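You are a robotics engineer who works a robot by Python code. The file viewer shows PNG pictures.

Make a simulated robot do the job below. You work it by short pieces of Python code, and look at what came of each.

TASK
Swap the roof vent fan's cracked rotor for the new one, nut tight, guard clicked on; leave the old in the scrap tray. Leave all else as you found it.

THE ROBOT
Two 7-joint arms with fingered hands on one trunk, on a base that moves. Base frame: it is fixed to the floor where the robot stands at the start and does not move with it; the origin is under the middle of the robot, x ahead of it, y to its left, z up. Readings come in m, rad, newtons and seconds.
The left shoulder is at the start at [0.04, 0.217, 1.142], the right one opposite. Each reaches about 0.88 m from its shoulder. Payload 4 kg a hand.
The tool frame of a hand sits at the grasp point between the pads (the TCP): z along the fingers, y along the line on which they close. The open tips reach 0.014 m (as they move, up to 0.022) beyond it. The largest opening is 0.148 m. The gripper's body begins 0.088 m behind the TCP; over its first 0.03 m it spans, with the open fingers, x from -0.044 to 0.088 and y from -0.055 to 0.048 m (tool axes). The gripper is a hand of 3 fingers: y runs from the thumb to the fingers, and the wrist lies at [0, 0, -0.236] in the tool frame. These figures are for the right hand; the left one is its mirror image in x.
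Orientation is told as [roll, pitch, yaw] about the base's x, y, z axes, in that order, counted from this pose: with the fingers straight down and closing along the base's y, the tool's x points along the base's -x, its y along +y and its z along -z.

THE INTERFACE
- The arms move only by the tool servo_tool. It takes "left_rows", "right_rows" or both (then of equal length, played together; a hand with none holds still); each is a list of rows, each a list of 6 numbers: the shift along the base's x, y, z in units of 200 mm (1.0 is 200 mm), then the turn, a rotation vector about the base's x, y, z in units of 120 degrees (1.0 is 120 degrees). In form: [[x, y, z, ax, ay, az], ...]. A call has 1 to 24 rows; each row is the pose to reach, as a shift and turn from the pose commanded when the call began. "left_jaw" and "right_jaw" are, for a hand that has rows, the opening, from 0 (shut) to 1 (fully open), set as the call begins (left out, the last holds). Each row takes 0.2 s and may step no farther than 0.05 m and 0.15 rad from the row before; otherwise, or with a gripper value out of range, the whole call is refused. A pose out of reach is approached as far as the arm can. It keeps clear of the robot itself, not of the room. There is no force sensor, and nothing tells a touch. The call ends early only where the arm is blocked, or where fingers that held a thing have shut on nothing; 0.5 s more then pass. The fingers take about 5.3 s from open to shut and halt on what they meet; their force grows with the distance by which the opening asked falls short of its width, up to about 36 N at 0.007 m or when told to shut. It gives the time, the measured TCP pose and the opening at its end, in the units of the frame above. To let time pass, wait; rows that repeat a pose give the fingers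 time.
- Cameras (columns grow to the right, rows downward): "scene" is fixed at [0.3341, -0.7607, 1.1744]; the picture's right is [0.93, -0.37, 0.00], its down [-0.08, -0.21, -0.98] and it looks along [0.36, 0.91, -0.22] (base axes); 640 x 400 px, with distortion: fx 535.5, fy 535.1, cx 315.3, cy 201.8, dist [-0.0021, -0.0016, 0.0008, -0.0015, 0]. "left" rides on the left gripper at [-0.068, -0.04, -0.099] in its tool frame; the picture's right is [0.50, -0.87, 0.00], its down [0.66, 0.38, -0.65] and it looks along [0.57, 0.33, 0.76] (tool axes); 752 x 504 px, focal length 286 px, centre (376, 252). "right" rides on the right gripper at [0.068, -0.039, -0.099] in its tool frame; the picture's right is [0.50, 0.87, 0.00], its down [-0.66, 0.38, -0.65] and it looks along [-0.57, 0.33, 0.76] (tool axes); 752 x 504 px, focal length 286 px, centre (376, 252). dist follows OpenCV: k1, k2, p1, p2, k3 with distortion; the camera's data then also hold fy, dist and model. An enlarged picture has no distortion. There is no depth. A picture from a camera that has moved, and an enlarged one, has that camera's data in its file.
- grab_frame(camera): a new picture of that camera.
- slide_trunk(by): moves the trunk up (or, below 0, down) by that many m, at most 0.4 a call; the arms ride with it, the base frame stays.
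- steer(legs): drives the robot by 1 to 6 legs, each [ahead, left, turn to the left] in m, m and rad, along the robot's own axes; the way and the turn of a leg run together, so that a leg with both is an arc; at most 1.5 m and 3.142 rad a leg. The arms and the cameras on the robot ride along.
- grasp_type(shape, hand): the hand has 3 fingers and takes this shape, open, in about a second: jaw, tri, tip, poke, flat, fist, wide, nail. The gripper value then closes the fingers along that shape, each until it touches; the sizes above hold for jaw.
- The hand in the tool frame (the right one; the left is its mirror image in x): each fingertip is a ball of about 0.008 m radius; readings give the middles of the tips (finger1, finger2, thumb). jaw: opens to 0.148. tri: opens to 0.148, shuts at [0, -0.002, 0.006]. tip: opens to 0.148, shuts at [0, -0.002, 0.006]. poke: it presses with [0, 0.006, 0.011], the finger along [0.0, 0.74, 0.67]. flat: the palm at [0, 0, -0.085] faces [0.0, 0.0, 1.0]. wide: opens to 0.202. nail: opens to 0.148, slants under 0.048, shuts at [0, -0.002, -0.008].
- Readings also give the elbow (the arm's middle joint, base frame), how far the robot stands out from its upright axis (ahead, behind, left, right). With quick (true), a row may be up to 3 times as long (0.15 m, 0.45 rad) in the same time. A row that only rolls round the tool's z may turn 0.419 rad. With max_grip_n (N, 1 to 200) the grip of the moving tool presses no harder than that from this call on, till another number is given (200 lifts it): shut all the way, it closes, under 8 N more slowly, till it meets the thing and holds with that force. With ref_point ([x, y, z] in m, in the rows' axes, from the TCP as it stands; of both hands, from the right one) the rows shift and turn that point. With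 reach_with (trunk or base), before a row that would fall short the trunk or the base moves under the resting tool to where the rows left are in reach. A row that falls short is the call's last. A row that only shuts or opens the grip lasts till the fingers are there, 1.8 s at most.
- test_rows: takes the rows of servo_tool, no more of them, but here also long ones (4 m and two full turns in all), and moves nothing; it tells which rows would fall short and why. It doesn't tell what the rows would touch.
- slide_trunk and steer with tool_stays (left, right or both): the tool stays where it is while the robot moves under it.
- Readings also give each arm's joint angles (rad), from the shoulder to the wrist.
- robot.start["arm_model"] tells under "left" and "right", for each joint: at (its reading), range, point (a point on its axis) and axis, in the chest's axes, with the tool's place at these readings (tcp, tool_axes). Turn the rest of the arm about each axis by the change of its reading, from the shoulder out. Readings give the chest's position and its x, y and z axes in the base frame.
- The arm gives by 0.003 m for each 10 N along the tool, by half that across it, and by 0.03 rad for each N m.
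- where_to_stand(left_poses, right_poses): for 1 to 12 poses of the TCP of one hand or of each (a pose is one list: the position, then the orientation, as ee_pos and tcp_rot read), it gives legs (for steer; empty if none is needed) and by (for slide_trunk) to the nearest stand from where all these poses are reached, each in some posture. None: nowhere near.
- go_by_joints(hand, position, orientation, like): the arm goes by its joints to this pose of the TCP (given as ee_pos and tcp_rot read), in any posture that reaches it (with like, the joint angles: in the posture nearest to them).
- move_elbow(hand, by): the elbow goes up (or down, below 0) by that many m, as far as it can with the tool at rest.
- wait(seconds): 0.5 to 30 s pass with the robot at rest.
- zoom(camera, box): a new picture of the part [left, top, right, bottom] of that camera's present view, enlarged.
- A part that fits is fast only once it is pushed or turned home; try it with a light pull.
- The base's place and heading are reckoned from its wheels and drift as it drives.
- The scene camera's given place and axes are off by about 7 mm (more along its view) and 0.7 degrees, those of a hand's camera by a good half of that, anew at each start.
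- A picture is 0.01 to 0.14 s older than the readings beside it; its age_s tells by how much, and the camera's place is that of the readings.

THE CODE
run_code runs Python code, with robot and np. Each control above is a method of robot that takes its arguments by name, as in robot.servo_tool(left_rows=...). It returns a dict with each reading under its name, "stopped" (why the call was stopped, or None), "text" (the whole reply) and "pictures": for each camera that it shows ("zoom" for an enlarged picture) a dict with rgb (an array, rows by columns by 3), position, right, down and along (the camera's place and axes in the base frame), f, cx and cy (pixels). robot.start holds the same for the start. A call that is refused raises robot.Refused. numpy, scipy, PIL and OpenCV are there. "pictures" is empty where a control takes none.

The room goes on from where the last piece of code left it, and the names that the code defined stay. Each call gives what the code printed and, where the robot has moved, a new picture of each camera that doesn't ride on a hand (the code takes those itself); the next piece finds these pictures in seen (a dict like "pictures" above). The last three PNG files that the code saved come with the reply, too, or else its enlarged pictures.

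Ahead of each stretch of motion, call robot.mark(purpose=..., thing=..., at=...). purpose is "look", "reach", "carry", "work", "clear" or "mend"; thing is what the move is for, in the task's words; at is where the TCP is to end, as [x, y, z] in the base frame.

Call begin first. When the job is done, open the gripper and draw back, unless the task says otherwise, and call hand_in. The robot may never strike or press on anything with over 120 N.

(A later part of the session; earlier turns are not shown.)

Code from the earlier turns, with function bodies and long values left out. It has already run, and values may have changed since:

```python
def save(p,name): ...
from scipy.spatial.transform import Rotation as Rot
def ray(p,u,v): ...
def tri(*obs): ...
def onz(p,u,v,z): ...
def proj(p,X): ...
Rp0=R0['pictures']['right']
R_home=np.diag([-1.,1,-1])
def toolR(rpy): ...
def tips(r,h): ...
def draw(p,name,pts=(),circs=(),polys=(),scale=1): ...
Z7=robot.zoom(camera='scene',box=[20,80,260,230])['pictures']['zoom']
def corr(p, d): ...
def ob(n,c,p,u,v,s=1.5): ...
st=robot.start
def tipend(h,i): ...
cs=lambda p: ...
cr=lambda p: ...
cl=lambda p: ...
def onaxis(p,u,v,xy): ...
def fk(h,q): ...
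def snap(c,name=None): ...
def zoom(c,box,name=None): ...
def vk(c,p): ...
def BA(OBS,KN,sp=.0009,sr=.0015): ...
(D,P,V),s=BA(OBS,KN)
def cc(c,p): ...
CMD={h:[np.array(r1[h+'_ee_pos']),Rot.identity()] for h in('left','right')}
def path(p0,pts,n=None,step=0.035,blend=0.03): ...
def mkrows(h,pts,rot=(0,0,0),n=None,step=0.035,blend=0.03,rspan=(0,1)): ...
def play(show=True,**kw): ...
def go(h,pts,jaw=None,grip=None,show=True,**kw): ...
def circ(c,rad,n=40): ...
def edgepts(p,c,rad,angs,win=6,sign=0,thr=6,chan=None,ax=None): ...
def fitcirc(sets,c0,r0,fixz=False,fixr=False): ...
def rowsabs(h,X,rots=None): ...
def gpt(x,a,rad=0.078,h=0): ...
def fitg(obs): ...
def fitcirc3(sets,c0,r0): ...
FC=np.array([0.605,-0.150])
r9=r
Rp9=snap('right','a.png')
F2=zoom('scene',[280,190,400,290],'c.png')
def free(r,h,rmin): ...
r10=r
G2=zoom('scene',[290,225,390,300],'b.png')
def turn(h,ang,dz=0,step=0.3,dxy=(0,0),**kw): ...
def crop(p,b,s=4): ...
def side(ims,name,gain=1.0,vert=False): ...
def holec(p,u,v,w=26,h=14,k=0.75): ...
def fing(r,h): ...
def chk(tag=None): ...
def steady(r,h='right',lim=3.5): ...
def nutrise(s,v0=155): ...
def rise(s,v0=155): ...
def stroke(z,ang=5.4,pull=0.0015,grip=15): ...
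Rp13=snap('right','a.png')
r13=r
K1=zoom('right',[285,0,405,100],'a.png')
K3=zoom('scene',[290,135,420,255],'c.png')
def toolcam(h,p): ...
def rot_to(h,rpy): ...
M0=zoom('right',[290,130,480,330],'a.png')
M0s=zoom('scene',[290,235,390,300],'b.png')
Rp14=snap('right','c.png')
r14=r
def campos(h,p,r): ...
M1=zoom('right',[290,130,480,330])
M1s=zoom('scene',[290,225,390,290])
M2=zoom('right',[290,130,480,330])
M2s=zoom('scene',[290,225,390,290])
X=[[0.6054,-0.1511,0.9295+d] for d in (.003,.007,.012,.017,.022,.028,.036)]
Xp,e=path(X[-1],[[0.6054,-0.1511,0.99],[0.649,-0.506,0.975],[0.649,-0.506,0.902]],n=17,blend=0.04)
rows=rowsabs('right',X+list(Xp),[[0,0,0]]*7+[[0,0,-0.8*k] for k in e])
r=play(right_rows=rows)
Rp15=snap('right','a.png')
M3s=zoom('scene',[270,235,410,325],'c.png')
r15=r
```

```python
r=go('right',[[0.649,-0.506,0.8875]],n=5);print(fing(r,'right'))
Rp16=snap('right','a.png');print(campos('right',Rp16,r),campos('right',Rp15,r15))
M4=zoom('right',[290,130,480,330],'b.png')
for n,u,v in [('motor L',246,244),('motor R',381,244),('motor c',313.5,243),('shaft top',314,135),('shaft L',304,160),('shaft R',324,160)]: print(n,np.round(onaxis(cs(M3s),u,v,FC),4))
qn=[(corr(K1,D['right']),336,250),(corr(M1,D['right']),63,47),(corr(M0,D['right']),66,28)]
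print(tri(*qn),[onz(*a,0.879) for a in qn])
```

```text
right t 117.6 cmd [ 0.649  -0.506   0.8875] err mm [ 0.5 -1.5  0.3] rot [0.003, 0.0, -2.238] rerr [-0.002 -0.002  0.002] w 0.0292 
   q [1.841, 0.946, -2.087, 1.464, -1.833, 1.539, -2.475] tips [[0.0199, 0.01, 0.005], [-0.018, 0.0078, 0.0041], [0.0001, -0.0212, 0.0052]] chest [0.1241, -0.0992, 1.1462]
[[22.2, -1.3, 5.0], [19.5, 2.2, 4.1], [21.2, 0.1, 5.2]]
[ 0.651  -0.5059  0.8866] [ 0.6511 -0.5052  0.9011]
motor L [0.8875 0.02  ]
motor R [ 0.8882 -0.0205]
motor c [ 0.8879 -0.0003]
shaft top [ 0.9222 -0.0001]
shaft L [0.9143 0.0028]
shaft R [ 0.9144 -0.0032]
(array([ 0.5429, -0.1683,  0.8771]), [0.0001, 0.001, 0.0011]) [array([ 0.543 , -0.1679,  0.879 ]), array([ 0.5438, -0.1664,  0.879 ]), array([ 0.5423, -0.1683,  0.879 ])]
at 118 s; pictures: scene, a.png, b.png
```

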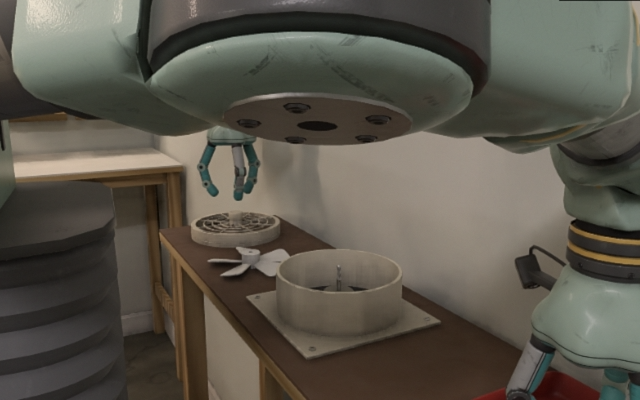

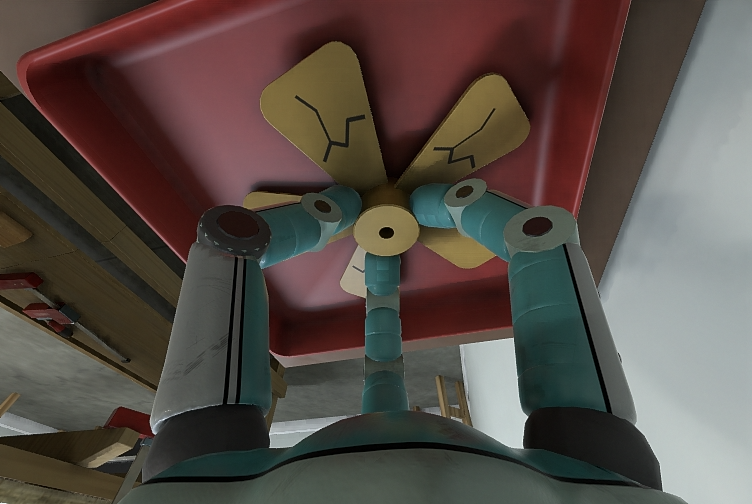

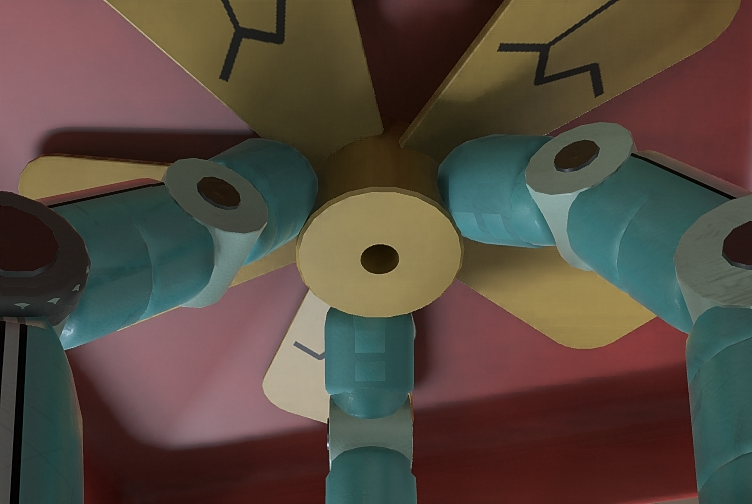

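```python
def pin(p,u,v,pos,rpy,ang,off):
    R=toolR(rpy);o,d=ray(p,u,v);o=R.T@(o-pos);d=R.T@d
    e=np.array([np.cos(np.radians(ang)),np.sin(np.radians(ang)),0]);n=np.array([-e[1],e[0],0]);n*=np.sign(n@o)
    X=o+d*(off-n@o)/(n@d);return np.array([X@e,X[2]])
def two(name,p,a,b,pos,rpy,ang):
    J2=pin(p,*a,np.array(pos),rpy,ang,0.011);J3=pin(p,*b,np.array(pos),rpy,ang,0.010);print(name,ang,J2,J3,np.linalg.norm(J2-J3).round(4),np.linalg.norm(J2-[0.04,-0.086]).round(4))
two('open',cs(Z7),(81.5,98.5),(60.5,199),st['right_ee_pos'],st['right_tcp_rot'],30)
two('open',cs(Z7),(480.5,90),(508.5,178.5),st['right_ee_pos'],st['right_tcp_rot'],150)
two('.037',cs(F2),(151,39),(172,137),[0.6048,-0.1497,0.9615],r9['right_tcp_rot'],30)
two('.0335',cs(M0s),(562,89),(515,234),[0.6052,-0.1505,0.9145],r14['right_tcp_rot'],150)
two('.0335',cs(M0s),(98,92),(171,216),[0.6052,-0.1505,0.9145],r14['right_tcp_rot'],-90)
two('.0205',cs(M1s),(517,168),(453,300),[0.6052,-0.1505,0.9135],[0,0,-1.438],150)
two('.018',cs(G2),(133,8),(182,142),[0.6052,-0.1515,0.930],r10['right_tcp_rot'],30)
two('.008',cs(K3),(409,226),(365,304),[0.6056,-0.1805,0.9793],r13['right_tcp_rot'],150)
# from the hand camera, in the tool frame
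def two_h(name,p,a,b,ang):
    t=toolcam('right',p);out=[]
    for (u,v),off in((a,.011),(b,.010)):
        o,d=ray(t,u,v);e=np.array([np.cos(np.radians(ang)),np.sin(np.radians(ang)),0]);n=np.array([-e[1],e[0],0]);n*=np.sign(n@o);X=o+d*(off-n@o)/(n@d);out.append(np.array([X@e,X[2]]))
    print('H',name,out,np.linalg.norm(out[0]-out[1]).round(4))
two_h('open',Rp0,(621,218),(597,144),30);two_h('.037',Rp9,(577,220),(503,178),30);two_h('.0335',Rp14,(570,221),(496,180),30);two_h('.021',Rp16,(535,227),(464,192),30);two_h('.008',Rp13,(497,238),(431,206),30)
```

```text
open 30 [ 0.0642 -0.0481] [ 0.0762 -0.0162] 0.0341 0.045
open 150 [ 0.0661 -0.0473] [ 0.0777 -0.0155] 0.0339 0.0466
.037 30 [ 0.059 -0.043] [ 0.0511 -0.0102] 0.0337 0.047
.0335 150 [ 0.0601 -0.0421] [ 0.0503 -0.0092] 0.0343 0.0483
.0335 -90 [ 0.0601 -0.0434] [ 0.0424 -0.0132] 0.035 0.0471
.0205 150 [ 0.0521 -0.039 ] [ 0.038  -0.0077] 0.0343 0.0486
.018 30 [ 0.0484 -0.0399] [ 0.0337 -0.0075] 0.0356 0.0468
.008 150 [ 0.0408 -0.0386] [ 0.0255 -0.0083] 0.034 0.0474
H open [array([ 0.0645, -0.049 ]), array([ 0.0759, -0.0176])] 0.0334
H .037 [array([ 0.0575, -0.0448]), array([ 0.05  , -0.0132])] 0.0324
H .0335 [array([ 0.0562, -0.0442]), array([ 0.0478, -0.0125])] 0.0328
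H .021 [array([ 0.049 , -0.0418]), array([ 0.0369, -0.0109])] 0.0331
H .008 [array([ 0.0396, -0.0404]), array([ 0.0243, -0.0101])] 0.0339
at 118 s; pictures: none, as the robot has not moved
```

```python
D['right'][2]=-0.0042
def fingerpts(rt):
    sl=np.interp(rt,[.008,.018,.021,.0335,.037,.082],np.radians([50,47,46,40,37.5,-14]))
    tip=np.array([rt,0.006]);J3=tip+0.0225*np.array([np.sin(sl),-np.cos(sl)]);B=np.array([.040,-.086])
    v=J3-B;L=np.linalg.norm(v);a=np.arctan2(v[0],v[1])+np.arccos(np.clip((.0467**2+L*L-.034**2)/(2*.0467*L),-1,1))
    return np.array([tip,J3,B+.0467*np.array([np.sin(a),np.cos(a)]),B])
for rt in(.008,.018,.037,.06,.082):print(fingerpts(rt).ravel())
AX=np.array([0.6053,-0.1507]);ZF=0.8615
def handpts(pos,R,rt):
    out=[]
    for a in np.radians([30,150,-90]):
        F=fingerpts(rt);Q=np.concatenate([np.linspace(F[i],F[i+1],9) for i in range(3)])
        out.append(pos+np.c_[Q[:,0]*np.cos(a),Q[:,0]*np.sin(a),Q[:,1]]@R.T)
    return np.array(out)
def clear(pos,R,rt):
    H=handpts(pos,R,rt);rr=np.linalg.norm(H[...,:2]-AX,axis=-1);z=H[...,2]
    dw=np.where(z<0.9188,0.078-rr,np.hypot(np.maximum(0.078-rr,0),z-0.9188))-0.0092
    dm=np.where(z<0.8875,rr-0.0203,np.hypot(np.maximum(rr-.0203,0),z-.8875))-0.009
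    return dw.min(1),dm.min(1),z.min(1)-ZF-0.0095,H[:,0]
def pose(d,az,ph,tr,tt,z,off=0):
    e=np.array([np.cos(az),np.sin(az),0]);t=np.array([-e[1],e[0],0])
    Rw=Rot.from_rotvec(-tr*t+tt*e)*Rot.from_euler('z',az+ph+np.pi/2)   # thumb at az+ph
    R=Rw.as_matrix()@R_home
    return np.r_[AX,z]+e*(d+off)-R[:,2]*0.006,R,Rw
az=np.radians(-164.5)
res=[]
for d in (0.0337,0.036,0.039,0.043):
  for ph in (0,10,20,30):
    for tr in (10,13,16,19,22):
      for tt in (-6,0,6):
        p,R,_=pose(d,az,np.radians(ph),np.radians(tr),np.radians(tt),0.874);w,m,f,T=clear(p,R,0.019)
        p=p-[0,0,f.min()];w,m,f,T=clear(p,R,0.019);w2,m2,f2,_=clear(p,R,0.023)
        res.append((d,ph,tr,tt,w.min()*1e3,m.min()*1e3,w2.min()*1e3,m2.min()*1e3,(0.879-T[:,2].max())*1e3,np.ptp(T[:,2])*1e3))
res=np.array(res);sc=np.minimum(np.minimum(res[:,4],res[:,5]),res[:,8]-1)
print(res[np.argsort(-sc)[:25]].round(3))
```

```text
[ 0.008   0.006   0.0252 -0.0085  0.0396 -0.0393  0.04   -0.086 ]
[ 0.018   0.006   0.0345 -0.0093  0.0489 -0.0401  0.04   -0.086 ]
[ 0.037   0.006   0.0507 -0.0119  0.061  -0.0443  0.04   -0.086 ]
[ 0.06    0.006   0.0644 -0.0161  0.0694 -0.0497  0.04   -0.086 ]
[ 0.082   0.006   0.0766 -0.0158  0.0682 -0.0488  0.04   -0.086 ]
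[[ 0.034  0.    13.     0.    -0.783  0.056 -3.195  0.746  1.589  6.411]
 [ 0.034  0.    16.     0.     2.115  0.087 -0.572  0.859  0.144  7.856]
 [ 0.036  0.    16.     0.    -0.183  1.815 -2.796  2.604  0.144  7.856]
 [ 0.034  0.    13.    -6.    -0.417 -0.303 -3.258  0.588 -0.105  8.105]
 [ 0.034  0.    13.     6.    -0.417 -0.303 -3.258  0.588 -0.105  8.105]
 [ 0.034  0.    19.     0.     4.773  0.082  2.08   0.995 -1.279  9.279]
 [ 0.036  0.    19.     0.     2.519  1.807 -0.22   2.676 -1.279  9.279]
 [ 0.039  0.    19.     0.    -0.385  4.024 -3.22   4.883 -1.279  9.279]
 [ 0.039 10.    16.     6.    -2.293 -1.263 -4.854 -0.452 -1.118  9.118]
 [ 0.036 10.    16.     0.     0.074 -2.37  -2.411 -1.739 -0.524  8.524]
 [ 0.036  0.    16.     6.    -0.141  1.284 -2.636  2.27  -1.539  9.539]
 [ 0.034  0.    16.    -6.     2.114 -0.352 -0.339  0.634 -1.539  9.539]
 [ 0.034  0.    16.     6.     2.114 -0.352 -0.339  0.634 -1.539  9.539]
 [ 0.036  0.    16.    -6.    -0.141  1.284 -2.636  2.27  -1.539  9.539]
 [ 0.036 10.    13.     0.    -2.569 -2.281 -5.253 -1.756  1.044  6.956]
 [ 0.036  0.    13.     6.    -2.668  1.393 -5.506  2.251 -0.105  8.105]
 [ 0.036  0.    13.    -6.    -2.668  1.393 -5.506  2.251 -0.105  8.105]
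 [ 0.036 10.    16.    -6.    -0.572 -1.956 -2.953 -1.504 -1.67   9.67 ]
 [ 0.039 10.    16.     0.    -2.884 -0.395 -5.27   0.214 -0.524  8.524]
 [ 0.036  0.    13.     0.    -2.964  1.849 -5.495  2.505  1.589  6.411]
 [ 0.036 10.    13.     6.    -1.891 -2.966 -4.679 -2.209  0.147  7.853]
 [ 0.036 10.    13.    -6.    -3.022 -1.903 -5.925 -1.583 -0.11   8.11 ]
 [ 0.039  0.    16.    -6.    -3.038  3.43  -5.631  4.388 -1.539  9.539]
 [ 0.039  0.    16.     6.    -3.038  3.43  -5.631  4.388 -1.539  9.539]
 [ 0.036 10.    19.     0.     2.863 -2.44  -0.003 -1.689 -2.068 10.068]]
at 118 s; pictures: none, as the robot has not moved
```

```python
NUT=np.array([0.5430,-0.1675]);az=np.arctan2(*(NUT-AX)[::-1]);print(np.degrees(az),np.linalg.norm(NUT-AX))
def thumbpose(rr,z,rt,tr,az):
    _,R,Rw=pose(0,az,0,np.radians(tr),0,0);e=np.array([np.cos(az),np.sin(az),0])
    return np.r_[AX,z]+e*rr-R@[0,-rt,0.006],R,Rw
for rt in(.04,.045,.05,.055,.06):
    for tr in (6,8,10,12,14):
        p,R,_=thumbpose(0.066,0.8875,rt,tr,az);w,m,f,T=clear(p,R,rt)
        p2,_,_=thumbpose(0.046,0.8875,rt,tr,az);w2,m2,f2,T=clear(p2,R,rt)
        print(rt,tr,(w*1e3).round(1),round(m.min()*1e3,1),round(f.min()*1e3,1),(w2*1e3).round(1))
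```

```text
-164.9084273214051 0.06452542134693882
0.04 6 [16.2 16.2 -9.4] 5.9 10.2 [10.  10.   9.7]
0.04 8 [15.2 15.2 -8.4] 6.0 8.1 [ 8.4  8.4 11. ]
0.04 10 [14.  14.  -7.4] 6.0 6.1 [ 6.7  6.7 12.1]
0.04 12 [13.1 13.1 -6.4] 6.1 4.0 [ 5.1  5.1 13.3]
0.04 14 [12.4 12.4 -5.4] 6.2 2.0 [ 4.   4.  14.5]
0.045 6 [13.2 13.2 -7.2] 9.7 9.4 [ 5.3  5.3 12.2]
0.045 8 [11.9 11.9 -6.2] 9.7 7.1 [ 3.8  3.8 13.4]
0.045 10 [10.6 10.6 -5.1] 9.7 4.8 [ 2.1  2.1 14.6]
0.045 12 [ 9.3  9.3 -4.1] 9.7 2.5 [ 0.3  0.3 15.8]
0.045 14 [ 8.5  8.5 -3. ] 9.7 0.2 [-1.3 -1.3 17. ]
0.05 6 [ 9.8  9.8 -4.8] 14.8 8.7 [ 0.8  0.8 14.8]
0.05 8 [ 8.5  8.5 -3.8] 14.8 6.1 [-0.9 -0.9 16. ]
0.05 10 [ 7.2  7.2 -2.7] 14.7 3.5 [-2.5 -2.5 17.2]
0.05 12 [ 5.6  5.6 -1.6] 14.6 0.9 [-4.1 -4.1 18.4]
0.05 14 [ 4.6  4.6 -0.6] 14.5 -1.6 [-6.3 -6.3 19.4]
0.055 6 [ 6.3  6.3 -2.3] 21.0 7.9 [-4.  -4.  17.6]
0.055 8 [ 4.9  4.9 -1.2] 20.9 5.0 [-5.3 -5.3 18.8]
0.055 10 [ 3.5  3.5 -0.1] 20.7 2.2 [-6.9 -6.9 19.9]
0.055 12 [1.9 1.9 0.9] 20.5 -0.7 [-9.  -9.  20.9]
0.055 14 [0.7 0.7 1.7] 20.4 -3.5 [-9.6 -9.6 21.7]
0.06 6 [2.4 2.4 0.4] 27.7 7.1 [-8.4 -8.4 20.4]
0.06 8 [1.1 1.1 1.5] 27.6 4.0 [-10.  -10.   21.5]
0.06 10 [-0.2 -0.2  2.3] 27.4 0.9 [-11.8 -11.8  22.3]
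0.06 12 [-1.6 -1.6  2.8] 27.1 -2.2 [-13.6 -13.6  22.8]
0.06 14 [-3.  -3.   2.8] 26.9 -5.3 [-15.7 -15.7  22.8]
at 118 s; pictures: none, as the robot has not moved
```

```python
robot.mark(purpose='clear',thing='cracked rotor',at=[0.649,-0.506,0.92])
r=play(right_rows=rowsabs('right',[[0.649,-0.506,z] for z in (0.8875,0.8875,0.889,0.893,0.902,0.92)]),right_jaw=0.096/0.148)
Rp17=snap('right','a.png')
p,R,Rw=thumbpose(0.061,0.9,0.056,9,az);print(p,clear(p,R,0.056))
robot.mark(purpose='mend',thing='nut',at=[float(x) for x in p])
rv=(Rw*CMD['right'][1].inv()).as_rotvec()
rows=mkrows('right',[[0.649,-0.506,0.985],[p[0],p[1],0.985],[p[0],p[1],0.95]],rot=rv,n=15,blend=0.05,rspan=(0.15,0.9))
print(robot.test_rows(right_rows=rows)['text'])
r=play(right_rows=rows);print(fing(r,'right'))
Rp18=snap('right','b.png');r18=r;print(campos('right',Rp18,r))
```

```text
right t 120.9 cmd [ 0.649 -0.506  0.92 ] err mm [-0.1 -0.2 -1.6] rot [0.002, 0.0, -2.238] rerr [-0.001 -0.002  0.002] w 0.0988 
   q [1.911, 0.948, -2.093, 1.471, -1.831, 1.611, -2.508] tips [[0.0502, 0.0289, 0.0058], [-0.0493, 0.028, 0.0059], [-0.0007, -0.0556, 0.0056]] chest [0.1244, -0.0994, 1.1462]
[ 0.6007 -0.1519  0.8972] (array([0.0045, 0.0045, 0.0055]), array([0.0239, 0.0239, 0.0336]), array([0.0159, 0.0159, 0.029 ]), array([[ 0.6139, -0.0982,  0.8869],
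       [ 0.6391, -0.1918,  0.8869],
       [ 0.5464, -0.1666,  0.9   ]]))
every row is in reach
right fingertips at the last pose, as now bent (base frame): [[0.614, -0.098, 0.94], [0.64, -0.193, 0.94], [0.547, -0.167, 0.952]]
right t 125.1 cmd [ 0.6007 -0.1519  0.95  ] err mm [ 0.9 -0.1 -1.7] rot [-0.153, -0.004, -1.307] rerr [-0.003 -0.005  0.   ] w 0.0988 
   q [1.866, 0.274, -1.904, 1.562, -1.679, 1.709, -2.745] tips [[0.0502, 0.0289, 0.0058], [-0.0493, 0.028, 0.0059], [-0.0007, -0.0556, 0.0056]] chest [0.1258, -0.0975, 1.1465]
[[57.9, -0.1, 5.8], [56.7, 0.4, 5.9], [55.6, -0.7, 5.6]]
[ 0.6024 -0.1519  0.9481]
at 125 s; pictures: scene, a.png, b.png
```

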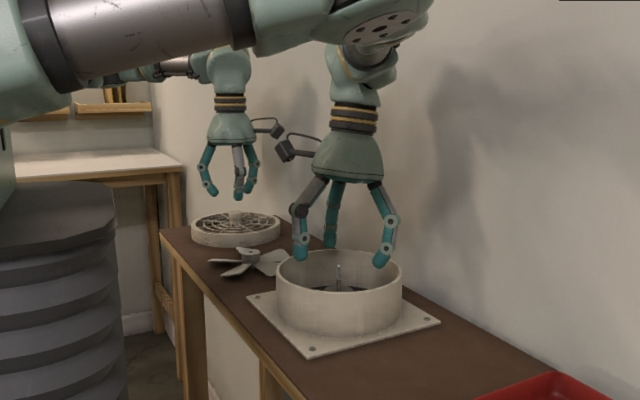

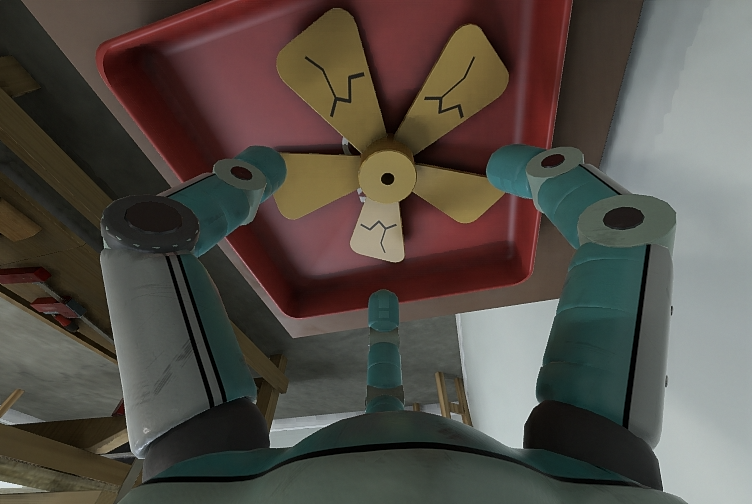

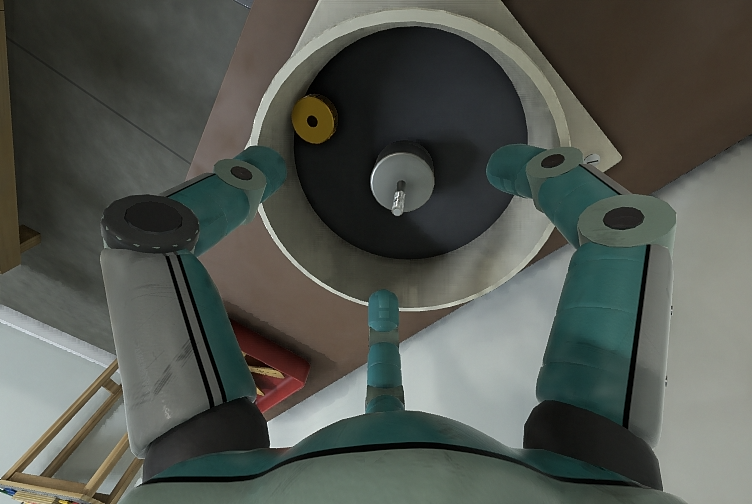

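```python
ZR=0.9188;RO=0.0823
def locate(h,p,r,win=5):
    # camera shift that puts the housing rim where it is known to be
    q=corr(p,D[h]);c0=np.r_[AX,ZR]
    for w in (win,2.5):
        E=edgepts(q,c0,RO,np.linspace(0,2*np.pi,240,endpoint=False),win=w,sign=-1,thr=5);x,e,n=fitcirc([(q,E)],c0,RO,fixr=True);c0=x[:3]
    sh=np.r_[AX,ZR]-c0;tcp=campos(h,p,r)+sh
    print('   locate shift',(sh*1e3).round(1),'res',round(e,2),n,'tcp',tcp,'- cmd',((tcp-CMD[h][0])*1e3).round(1))
    return sh,tcp
def shq(h,p,sh):
    q=corr(p,D[h]);q['position']=q['position']+sh;return q
sh,tcp=locate('right',Rp18,r)
N1=zoom('right',[270,80,460,230]);q=shq('right',N1,sh)
draw(q,'a.png',[np.r_[AX,0.9233],np.r_[NUT,0.879]],polys=[circ(np.r_[AX,0.8875],.0203),circ(np.r_[AX,ZF],.0203),circ(np.r_[AX,ZF],.078),circ(np.r_[AX,ZR],.078),circ(np.r_[NUT,0.879],.013)],scale=2)
N1s=zoom('scene',[270,190,410,300]);H=handpts(tcp,toolR(r['right_tcp_rot']),0.056)
draw(cs(N1s),'b.png',[],[(x,.0092) for x in H[:,[0,9,18]].reshape(-1,3)],polys=[circ(np.r_[AX,ZR],.078)],scale=2)
```

```text
locate shift [-0.1 -0.1  0.8] res 0.08 193 tcp [ 0.6022 -0.1519  0.949 ] - cmd [ 1.5 -0.  -1. ]
at 125 s; pictures: a.png, b.png
```

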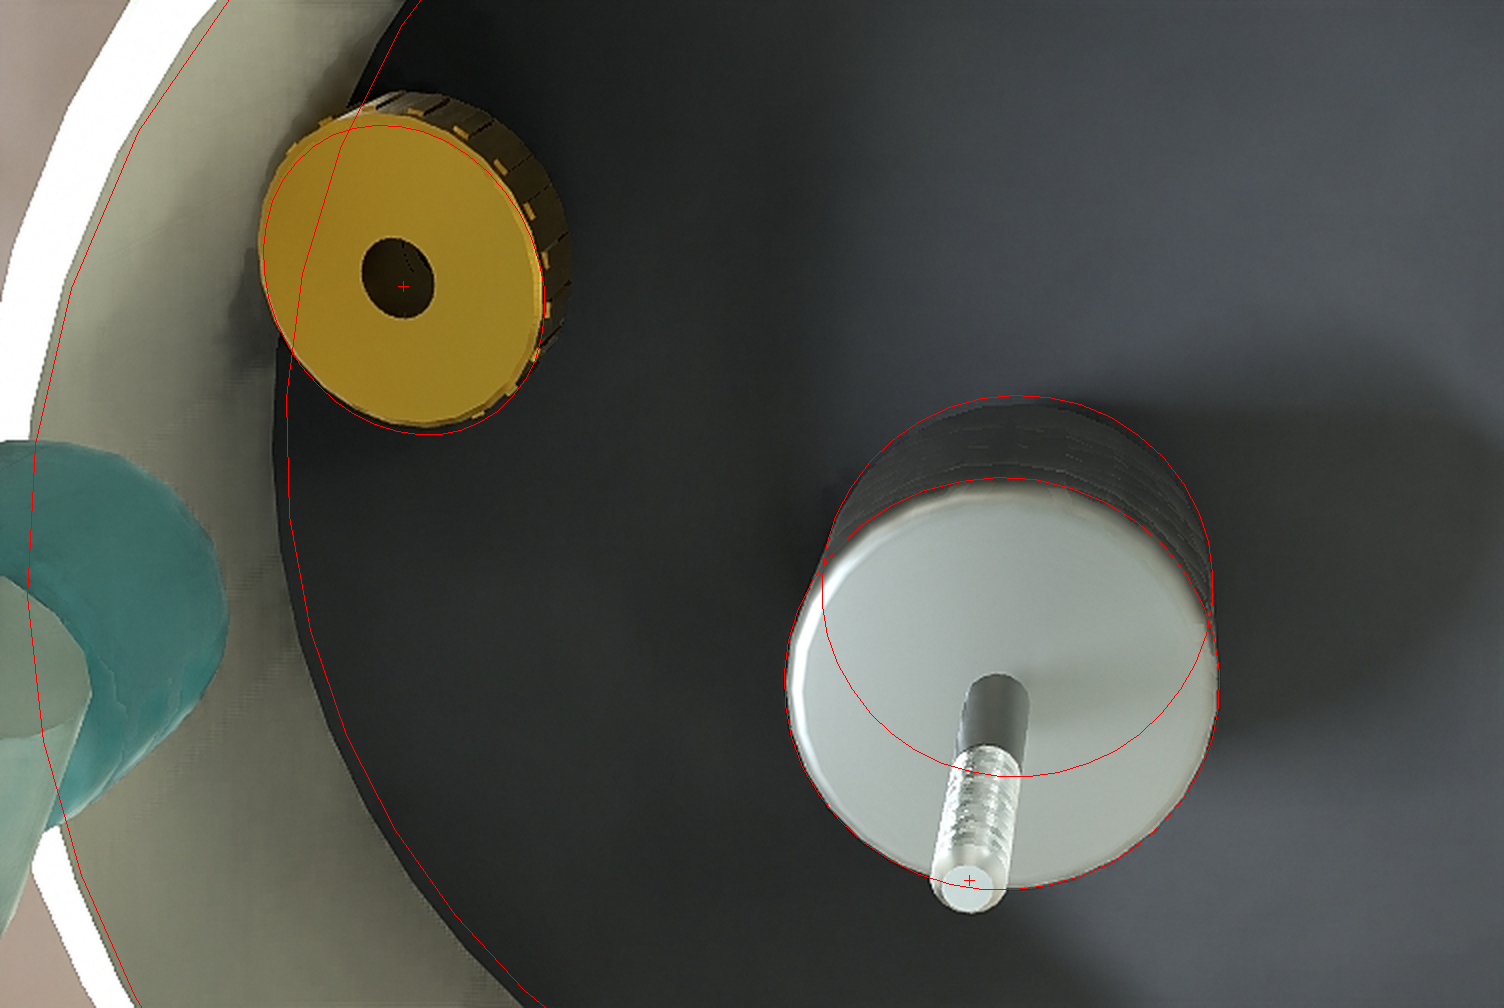

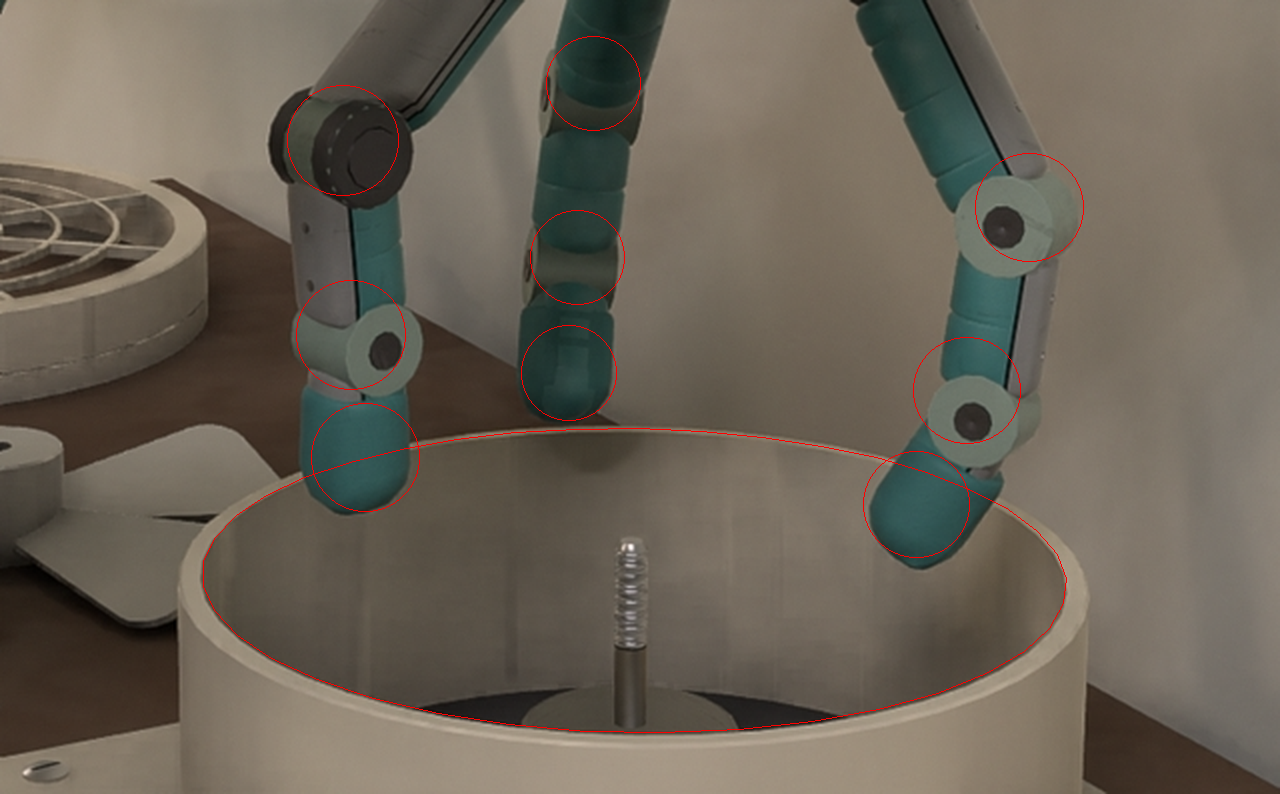

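```python
NUT=onz(q,199,139,0.8795)[:2];print(NUT,np.linalg.norm(NUT-AX),np.degrees(np.arctan2(*(NUT-AX)[::-1])))
r=go('right',[[0.5978,-0.152,0.935],[0.5975,-0.152,0.892]],n=13);print(fing(r,'right'))
def look(box=[215,95,465,275],rt=0.056):
    global Rp,Nz,sh,tcp,qz
    Rp=snap('right');sh,tcp=locate('right',Rp,r);Nz=zoom('right',box);qz=shq('right',Nz,sh)
    T=tcp+np.array(r['right_fingertips'])@toolR(r['right_tcp_rot']).T
    print('   tips',T.round(4).tolist(),'rad',np.linalg.norm(T[:,:2]-AX,axis=1))
    qq=dict(qz);qq['rgb']=(255*(np.asarray(Nz['rgb'])/255.)**0.75)
    draw(qq,'a.png',[np.r_[NUT,0.8795]],[(t,.008) for t in T],polys=[circ(np.r_[NUT,0.8795],.013)],scale=1.8);save(Rp,'b.png')
look()
```

```text
[ 0.5422 -0.1671] 0.06518902267740646 -165.43605518978086
right t 128.1 cmd [ 0.5975 -0.152   0.892 ] err mm [ 0.2 -1.4  0.4] rot [-0.153, -0.004, -1.309] rerr [-0.003 -0.005 -0.002] w 0.0988 
   q [1.766, 0.274, -1.932, 1.585, -1.735, 1.614, -2.672] tips [[0.0502, 0.0289, 0.0058], [-0.0493, 0.028, 0.0059], [-0.0007, -0.0556, 0.0056]] chest [0.1258, -0.0975, 1.1465]
[[57.9, -0.1, 5.8], [56.7, 0.4, 5.9], [55.6, -0.7, 5.6]]
   locate shift [-0.9 -0.2  1. ] res 0.05 118 tcp [ 0.5979 -0.1522  0.8916] - cmd [ 0.4 -0.2 -0.4]
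   tips [[0.6117, -0.0966, 0.8812], [0.6366, -0.1929, 0.8817], [0.5442, -0.1673, 0.8945]] rad [0.0545 0.0525 0.0633]
at 128 s; pictures: scene, a.png, b.png
```

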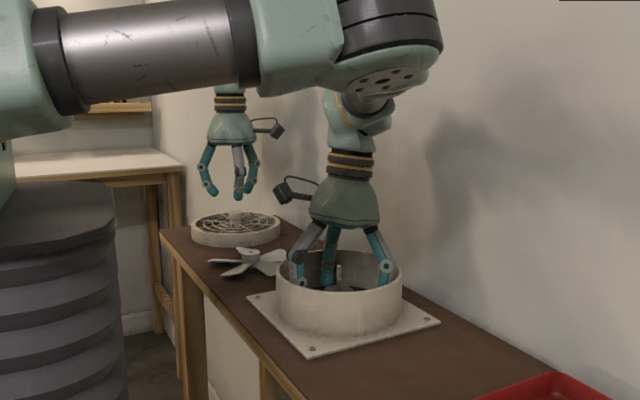

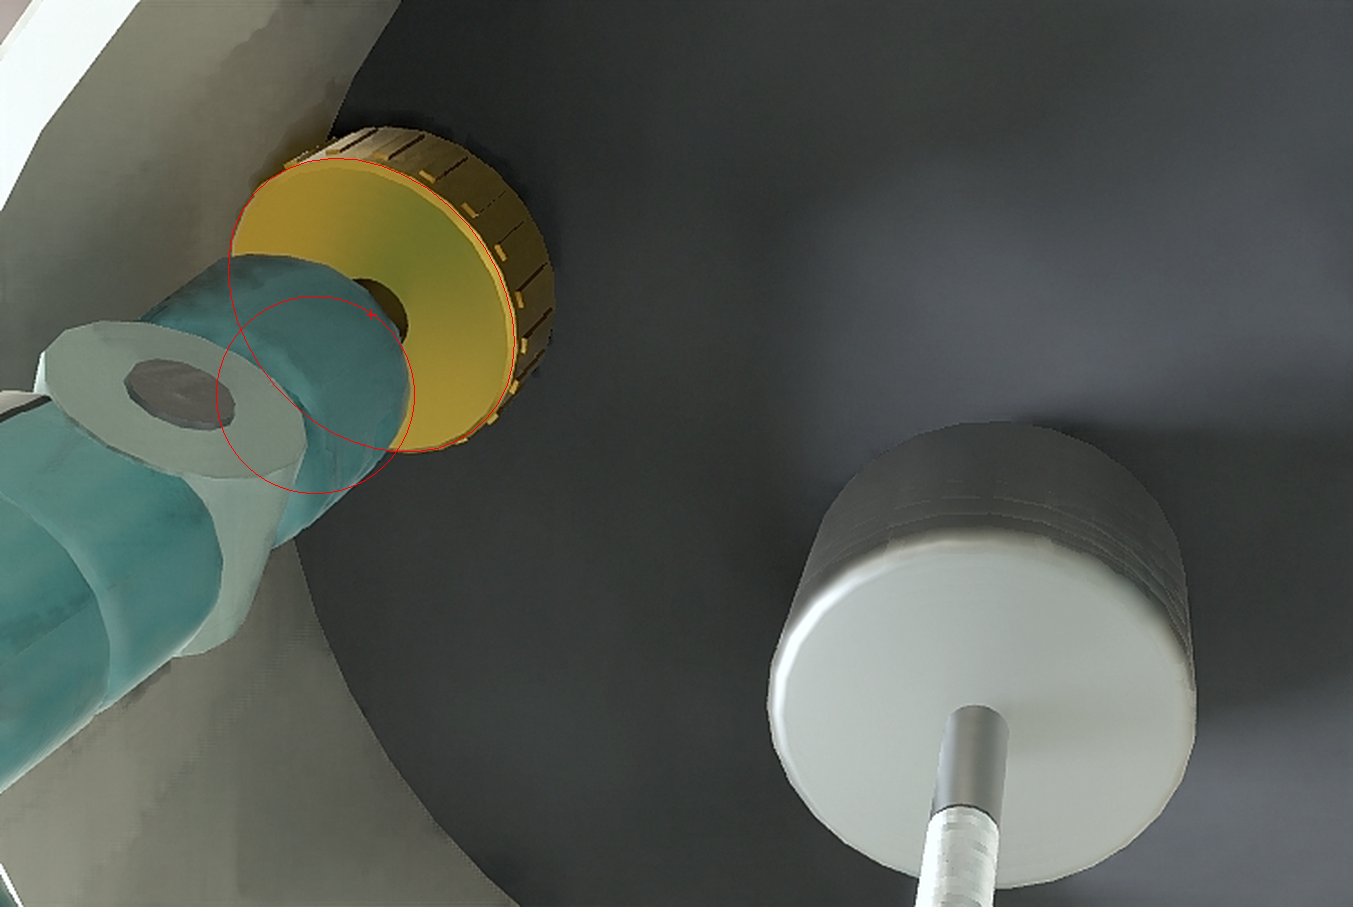

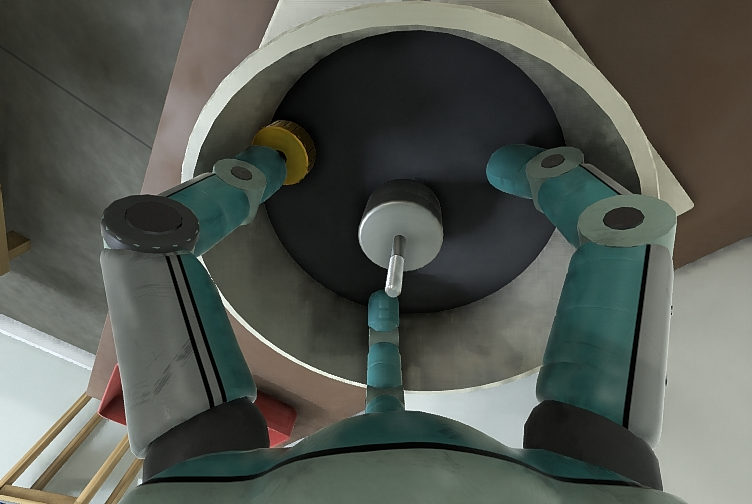

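```python
az=np.radians(-165.4);er=np.array([np.cos(az),np.sin(az),0]);et=np.array([-er[1],er[0],0])
p,R,Rw=thumbpose(0.066,0.886,0.056,7.5,az);print(p)
robot.mark(purpose='mend',thing='nut',at=[float(x) for x in p-er*0.006])
r=go('right',[p],rot=(Rw*CMD['right'][1].inv()).as_rotvec(),n=4);print(fing(r,'right'))
look();import shutil;shutil.copy('a.png','c.png')
r=go('right',[p-er*0.006],n=5);print(fing(r,'right'))
look()
```

```text
[ 0.5959 -0.1531  0.8846]
right t 129.2 cmd [ 0.5959 -0.1531  0.8846] err mm [ 0.3 -0.4  2.3] rot [-0.136, -0.001, -1.317] rerr [-0.002  0.005 -0.001] w 0.0988 
   q [1.756, 0.284, -1.932, 1.609, -1.756, 1.59, -2.635] tips [[0.0502, 0.0289, 0.0058], [-0.0493, 0.028, 0.0059], [-0.0007, -0.0556, 0.0056]] chest [0.1256, -0.0976, 1.1466]
[[57.9, -0.1, 5.8], [56.7, 0.4, 5.9], [55.6, -0.7, 5.6]]
   locate shift [ 0.   0.2 -0.1] res 0.06 113 tcp [ 0.5973 -0.153   0.8856] - cmd [1.4 0.2 0.9]
   tips [[0.6117, -0.0974, 0.8759], [0.6358, -0.194, 0.876], [0.5435, -0.1677, 0.8876]] rad [0.0537 0.0529 0.0641]
right t 131.0 cmd [ 0.6017 -0.1516  0.8846] err mm [-1.2 -1.1  1.2] rot [-0.143, 0.0, -1.315] rerr [-0.003  0.012  0.001] w 0.0969 
   q [1.752, 0.274, -1.934, 1.58, -1.745, 1.597, -2.66] tips [[0.0502, 0.0289, 0.0058], [-0.0493, 0.028, 0.0059], [-0.0001, -0.0582, 0.0066]] chest [0.1243, -0.0977, 1.1457]
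[[57.9, -0.1, 5.8], [56.7, 0.4, 5.9], [58.2, -0.1, 6.6]]
   locate shift [ 0.1  0.3 -0.6] res 0.05 105 tcp [ 0.6008 -0.1519  0.8847] - cmd [-0.9 -0.2  0.1]
   tips [[0.615, -0.0963, 0.8749], [0.6393, -0.1928, 0.8749], [0.5442, -0.1668, 0.8865]] rad [0.0553 0.0541 0.0632]
at 131 s; pictures: scene, c.png, a.png, b.png
```

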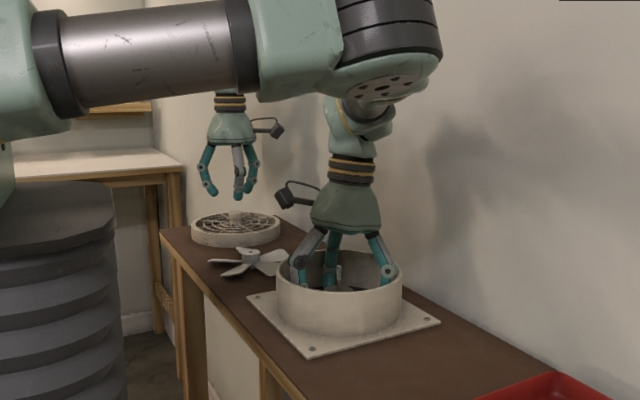

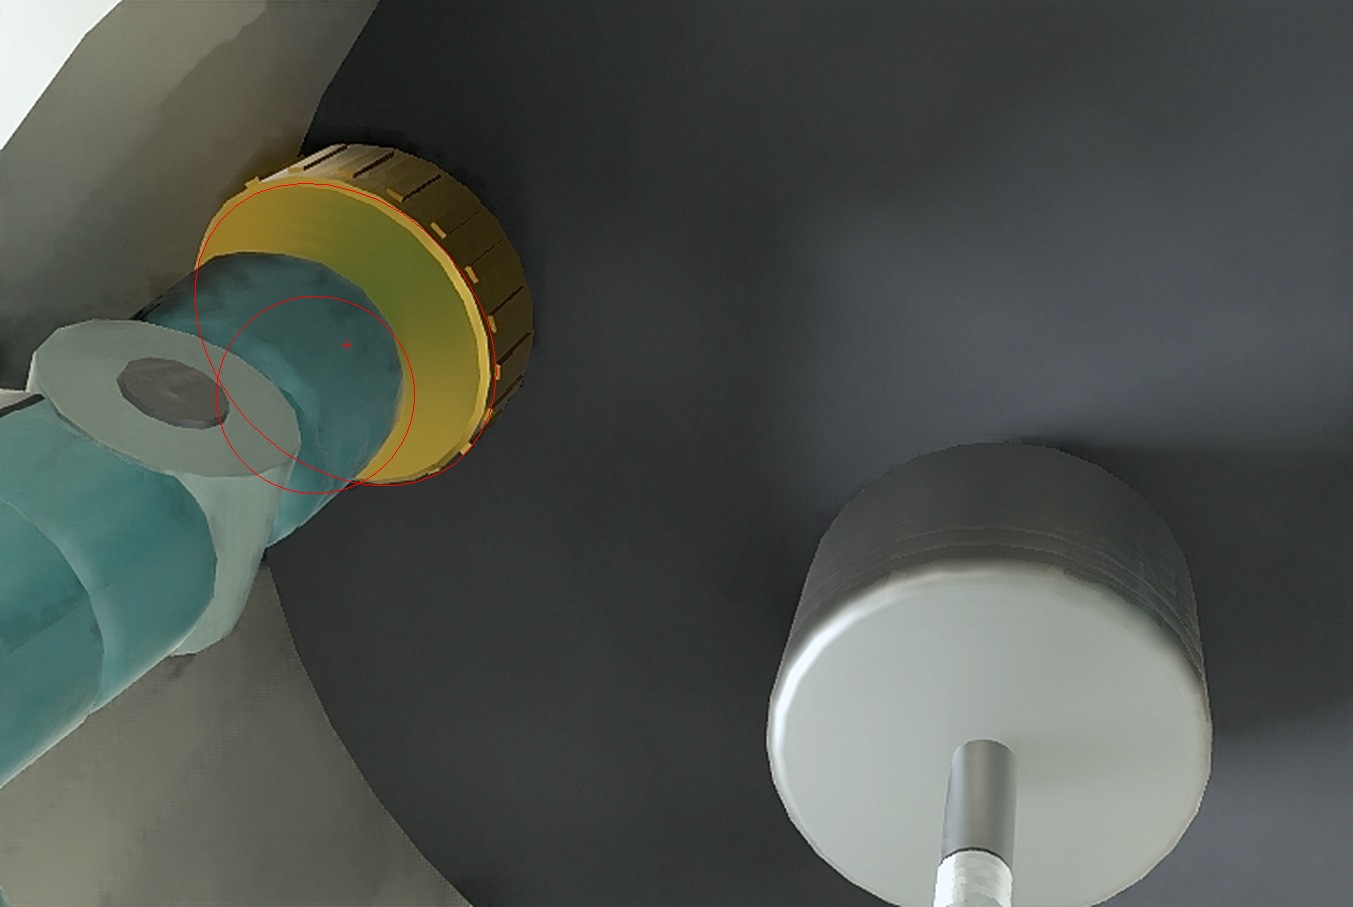

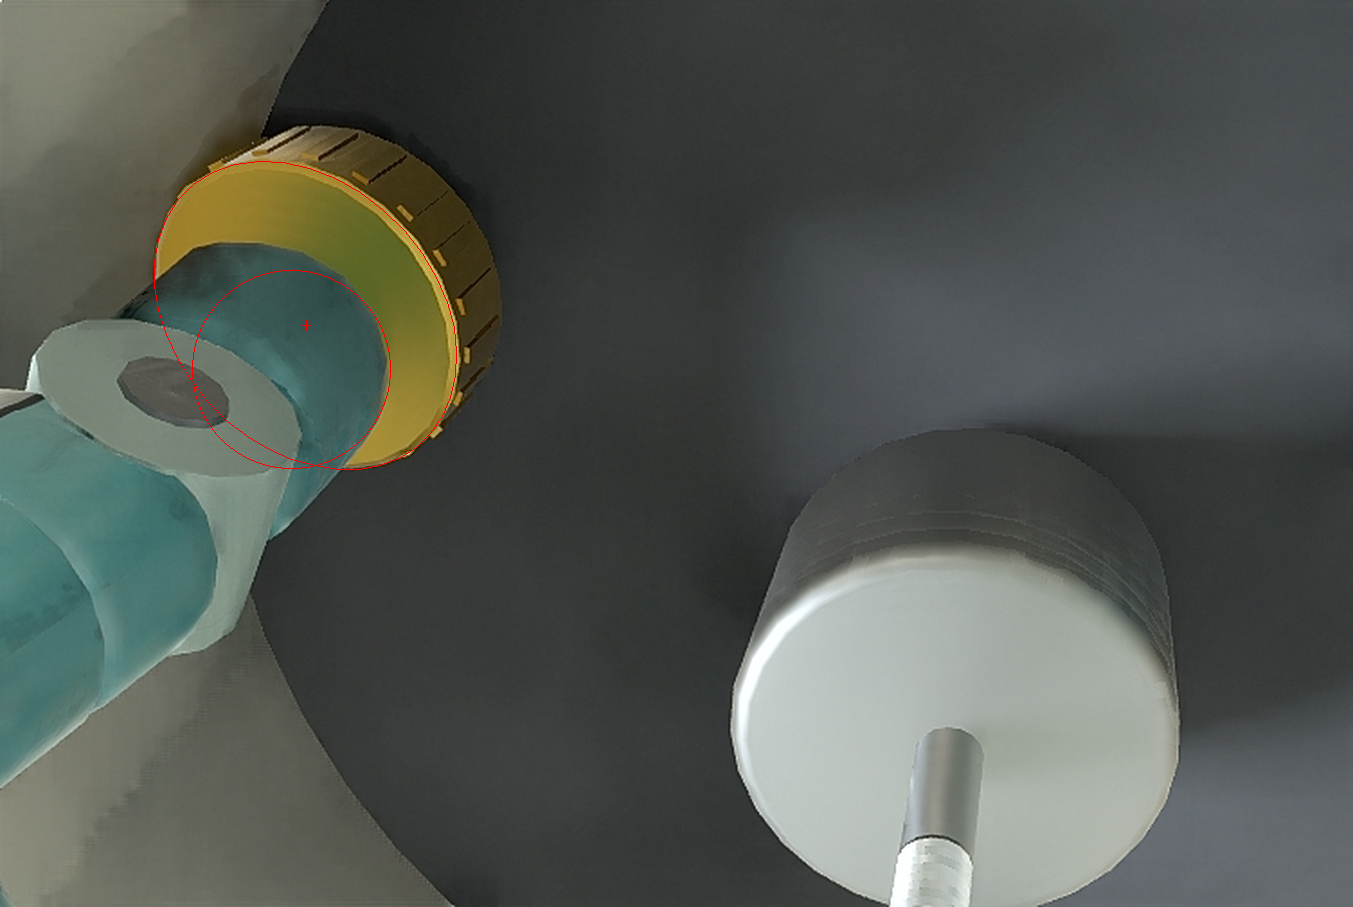

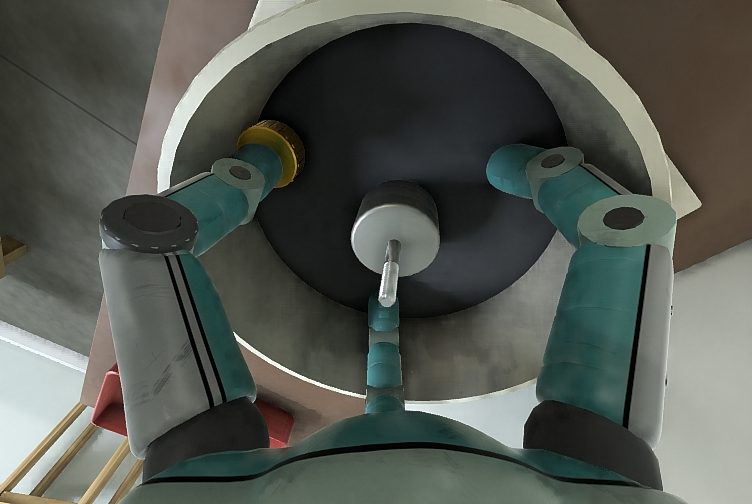

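```python
def nutfit(guess):
    c0=np.r_[guess,0.8795];best=None
    a=np.asarray(qz['rgb']).astype(float);m=(a[...,0]-a[...,2]>45)&(a[...,1]-a[...,2]>25)
    vs,us=np.nonzero(m);print('   gold px',len(us))
    for w in (10,4):
        E=edgepts(qz,c0,0.0127,np.linspace(0,2*np.pi,90),win=w,sign=-1,thr=6,chan=[1,0,-1]);x,e,n=fitcirc([(qz,E)],c0,0.0127,fixz=True,fixr=True);c0=np.r_[x[:2],0.8795]
    print('   nut',c0,'r',np.linalg.norm(c0[:2]-AX).round(4),'az',np.degrees(np.arctan2(*(c0[:2]-AX)[::-1])).round(1),round(e,2),n);return c0[:2]
r=go('right',[CMD['right'][0]+[0,0,0.0012]],jaw=0.084,grip=15,n=3);print(fing(r,'right'))
look()
```

```text
right t 132.8 cmd [ 0.6017 -0.1516  0.8858] err mm [ 0.8 -0.3  0.6] rot [-0.139, 0.002, -1.318] rerr [-0.     0.008 -0.002] w 0.0829 
   q [1.756, 0.274, -1.932, 1.576, -1.745, 1.599, -2.662] tips [[0.0429, 0.025, 0.0068], [-0.043, 0.0254, 0.0056], [0.0001, -0.05, 0.0063]] chest [0.1256, -0.0982, 1.1462]
[[49.7, 0.2, 6.8], [49.9, -0.5, 5.6], [50.0, 0.1, 6.3]]
   locate shift [-0.3 -0.  -1.3] res 0.04 103 tcp [ 0.6026 -0.1512  0.8867] - cmd [0.9 0.5 0.9]
   tips [[0.615, -0.1036, 0.8766], [0.637, -0.1867, 0.8776], [0.5538, -0.1637, 0.8874]] rad [0.048  0.0479 0.0531]
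at 133 s; pictures: scene, a.png, b.png
```

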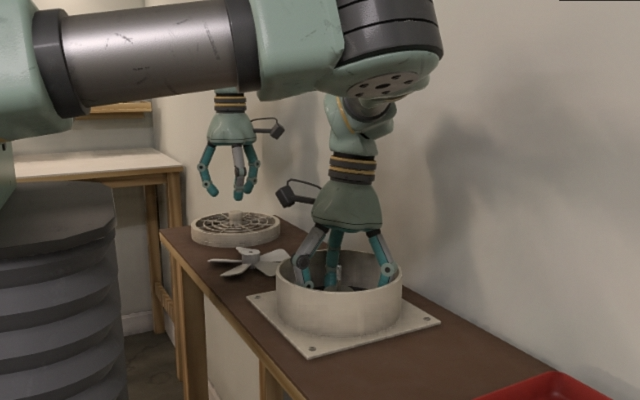

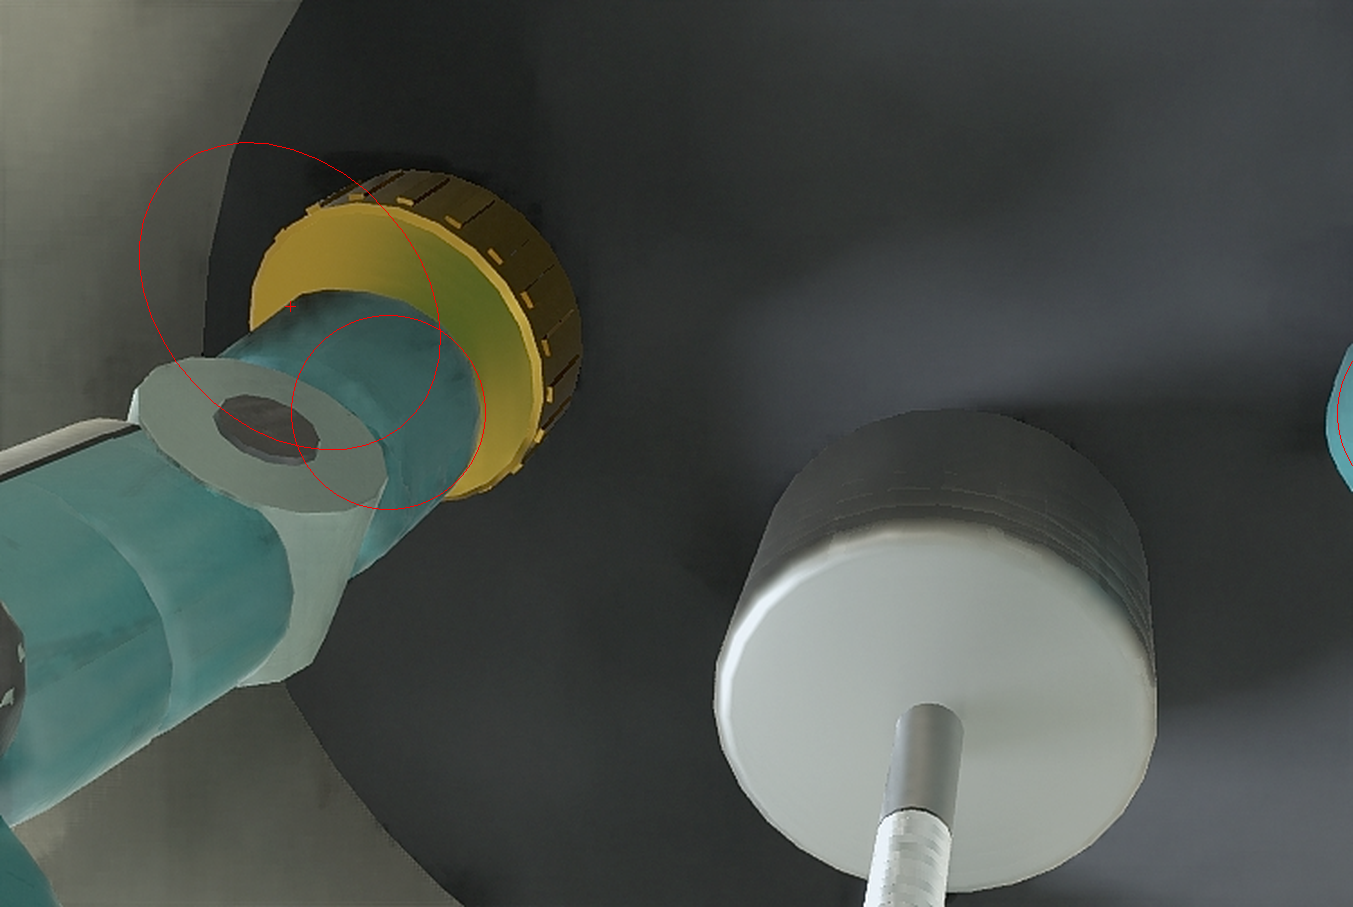

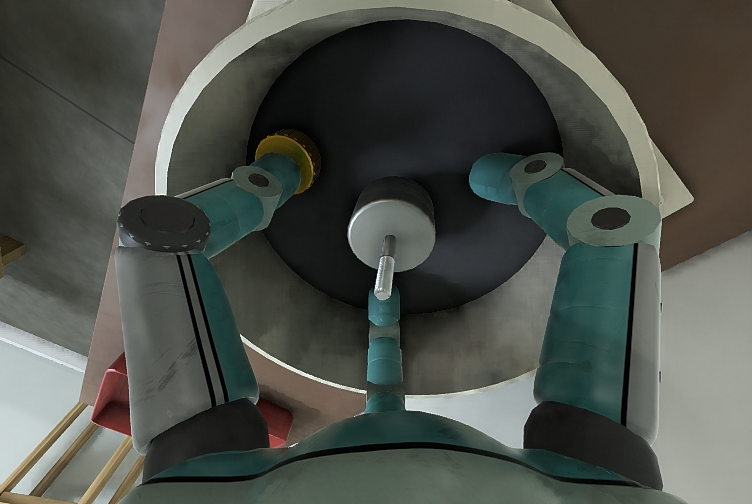

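```python
NUT=nutfit(NUT-er[:2]*0.009)
tgt=CMD['right'][0]-er*0.0105+[0,0,0.0016]
robot.mark(purpose='mend',thing='nut',at=[float(x) for x in tgt])
r=go('right',[tgt],jaw=0.060,n=5);print(fing(r,'right'))
look()
NUT=nutfit(NUT-er[:2]*0.0205)
```

```text
gold px 8876
   nut [ 0.5512 -0.164   0.8795] r 0.0557 az -166.2 0.07 53
right t 134.5 cmd [ 0.6119 -0.149   0.8874] err mm [ 0.4 -0.7  4.2] rot [-0.136, 0.0, -1.318] rerr [-0.001  0.005 -0.002] w 0.0622 
   q [1.758, 0.258, -1.936, 1.525, -1.737, 1.609, -2.7] tips [[0.0329, 0.02, 0.0059], [-0.0337, 0.02, 0.0061], [0.0002, -0.041, 0.0071]] chest [0.1257, -0.0981, 1.1462]
[[38.5, 0.9, 5.9], [39.2, -0.5, 6.1], [41.0, 0.2, 7.1]]
   locate shift [-0.5 -0.3 -0.1] res 0.09 97 tcp [ 0.6134 -0.1491  0.8893] - cmd [ 1.5 -0.1  1.8]
   tips [[0.6236, -0.1125, 0.8807], [0.6402, -0.177, 0.8805], [0.5731, -0.1593, 0.8878]] rad [0.0424 0.0437 0.0333]
   gold px 9807
   nut [ 0.5648 -0.1609  0.8795] r 0.0418 az -165.8 0.1 53
at 134 s; pictures: scene, a.png, b.png
```

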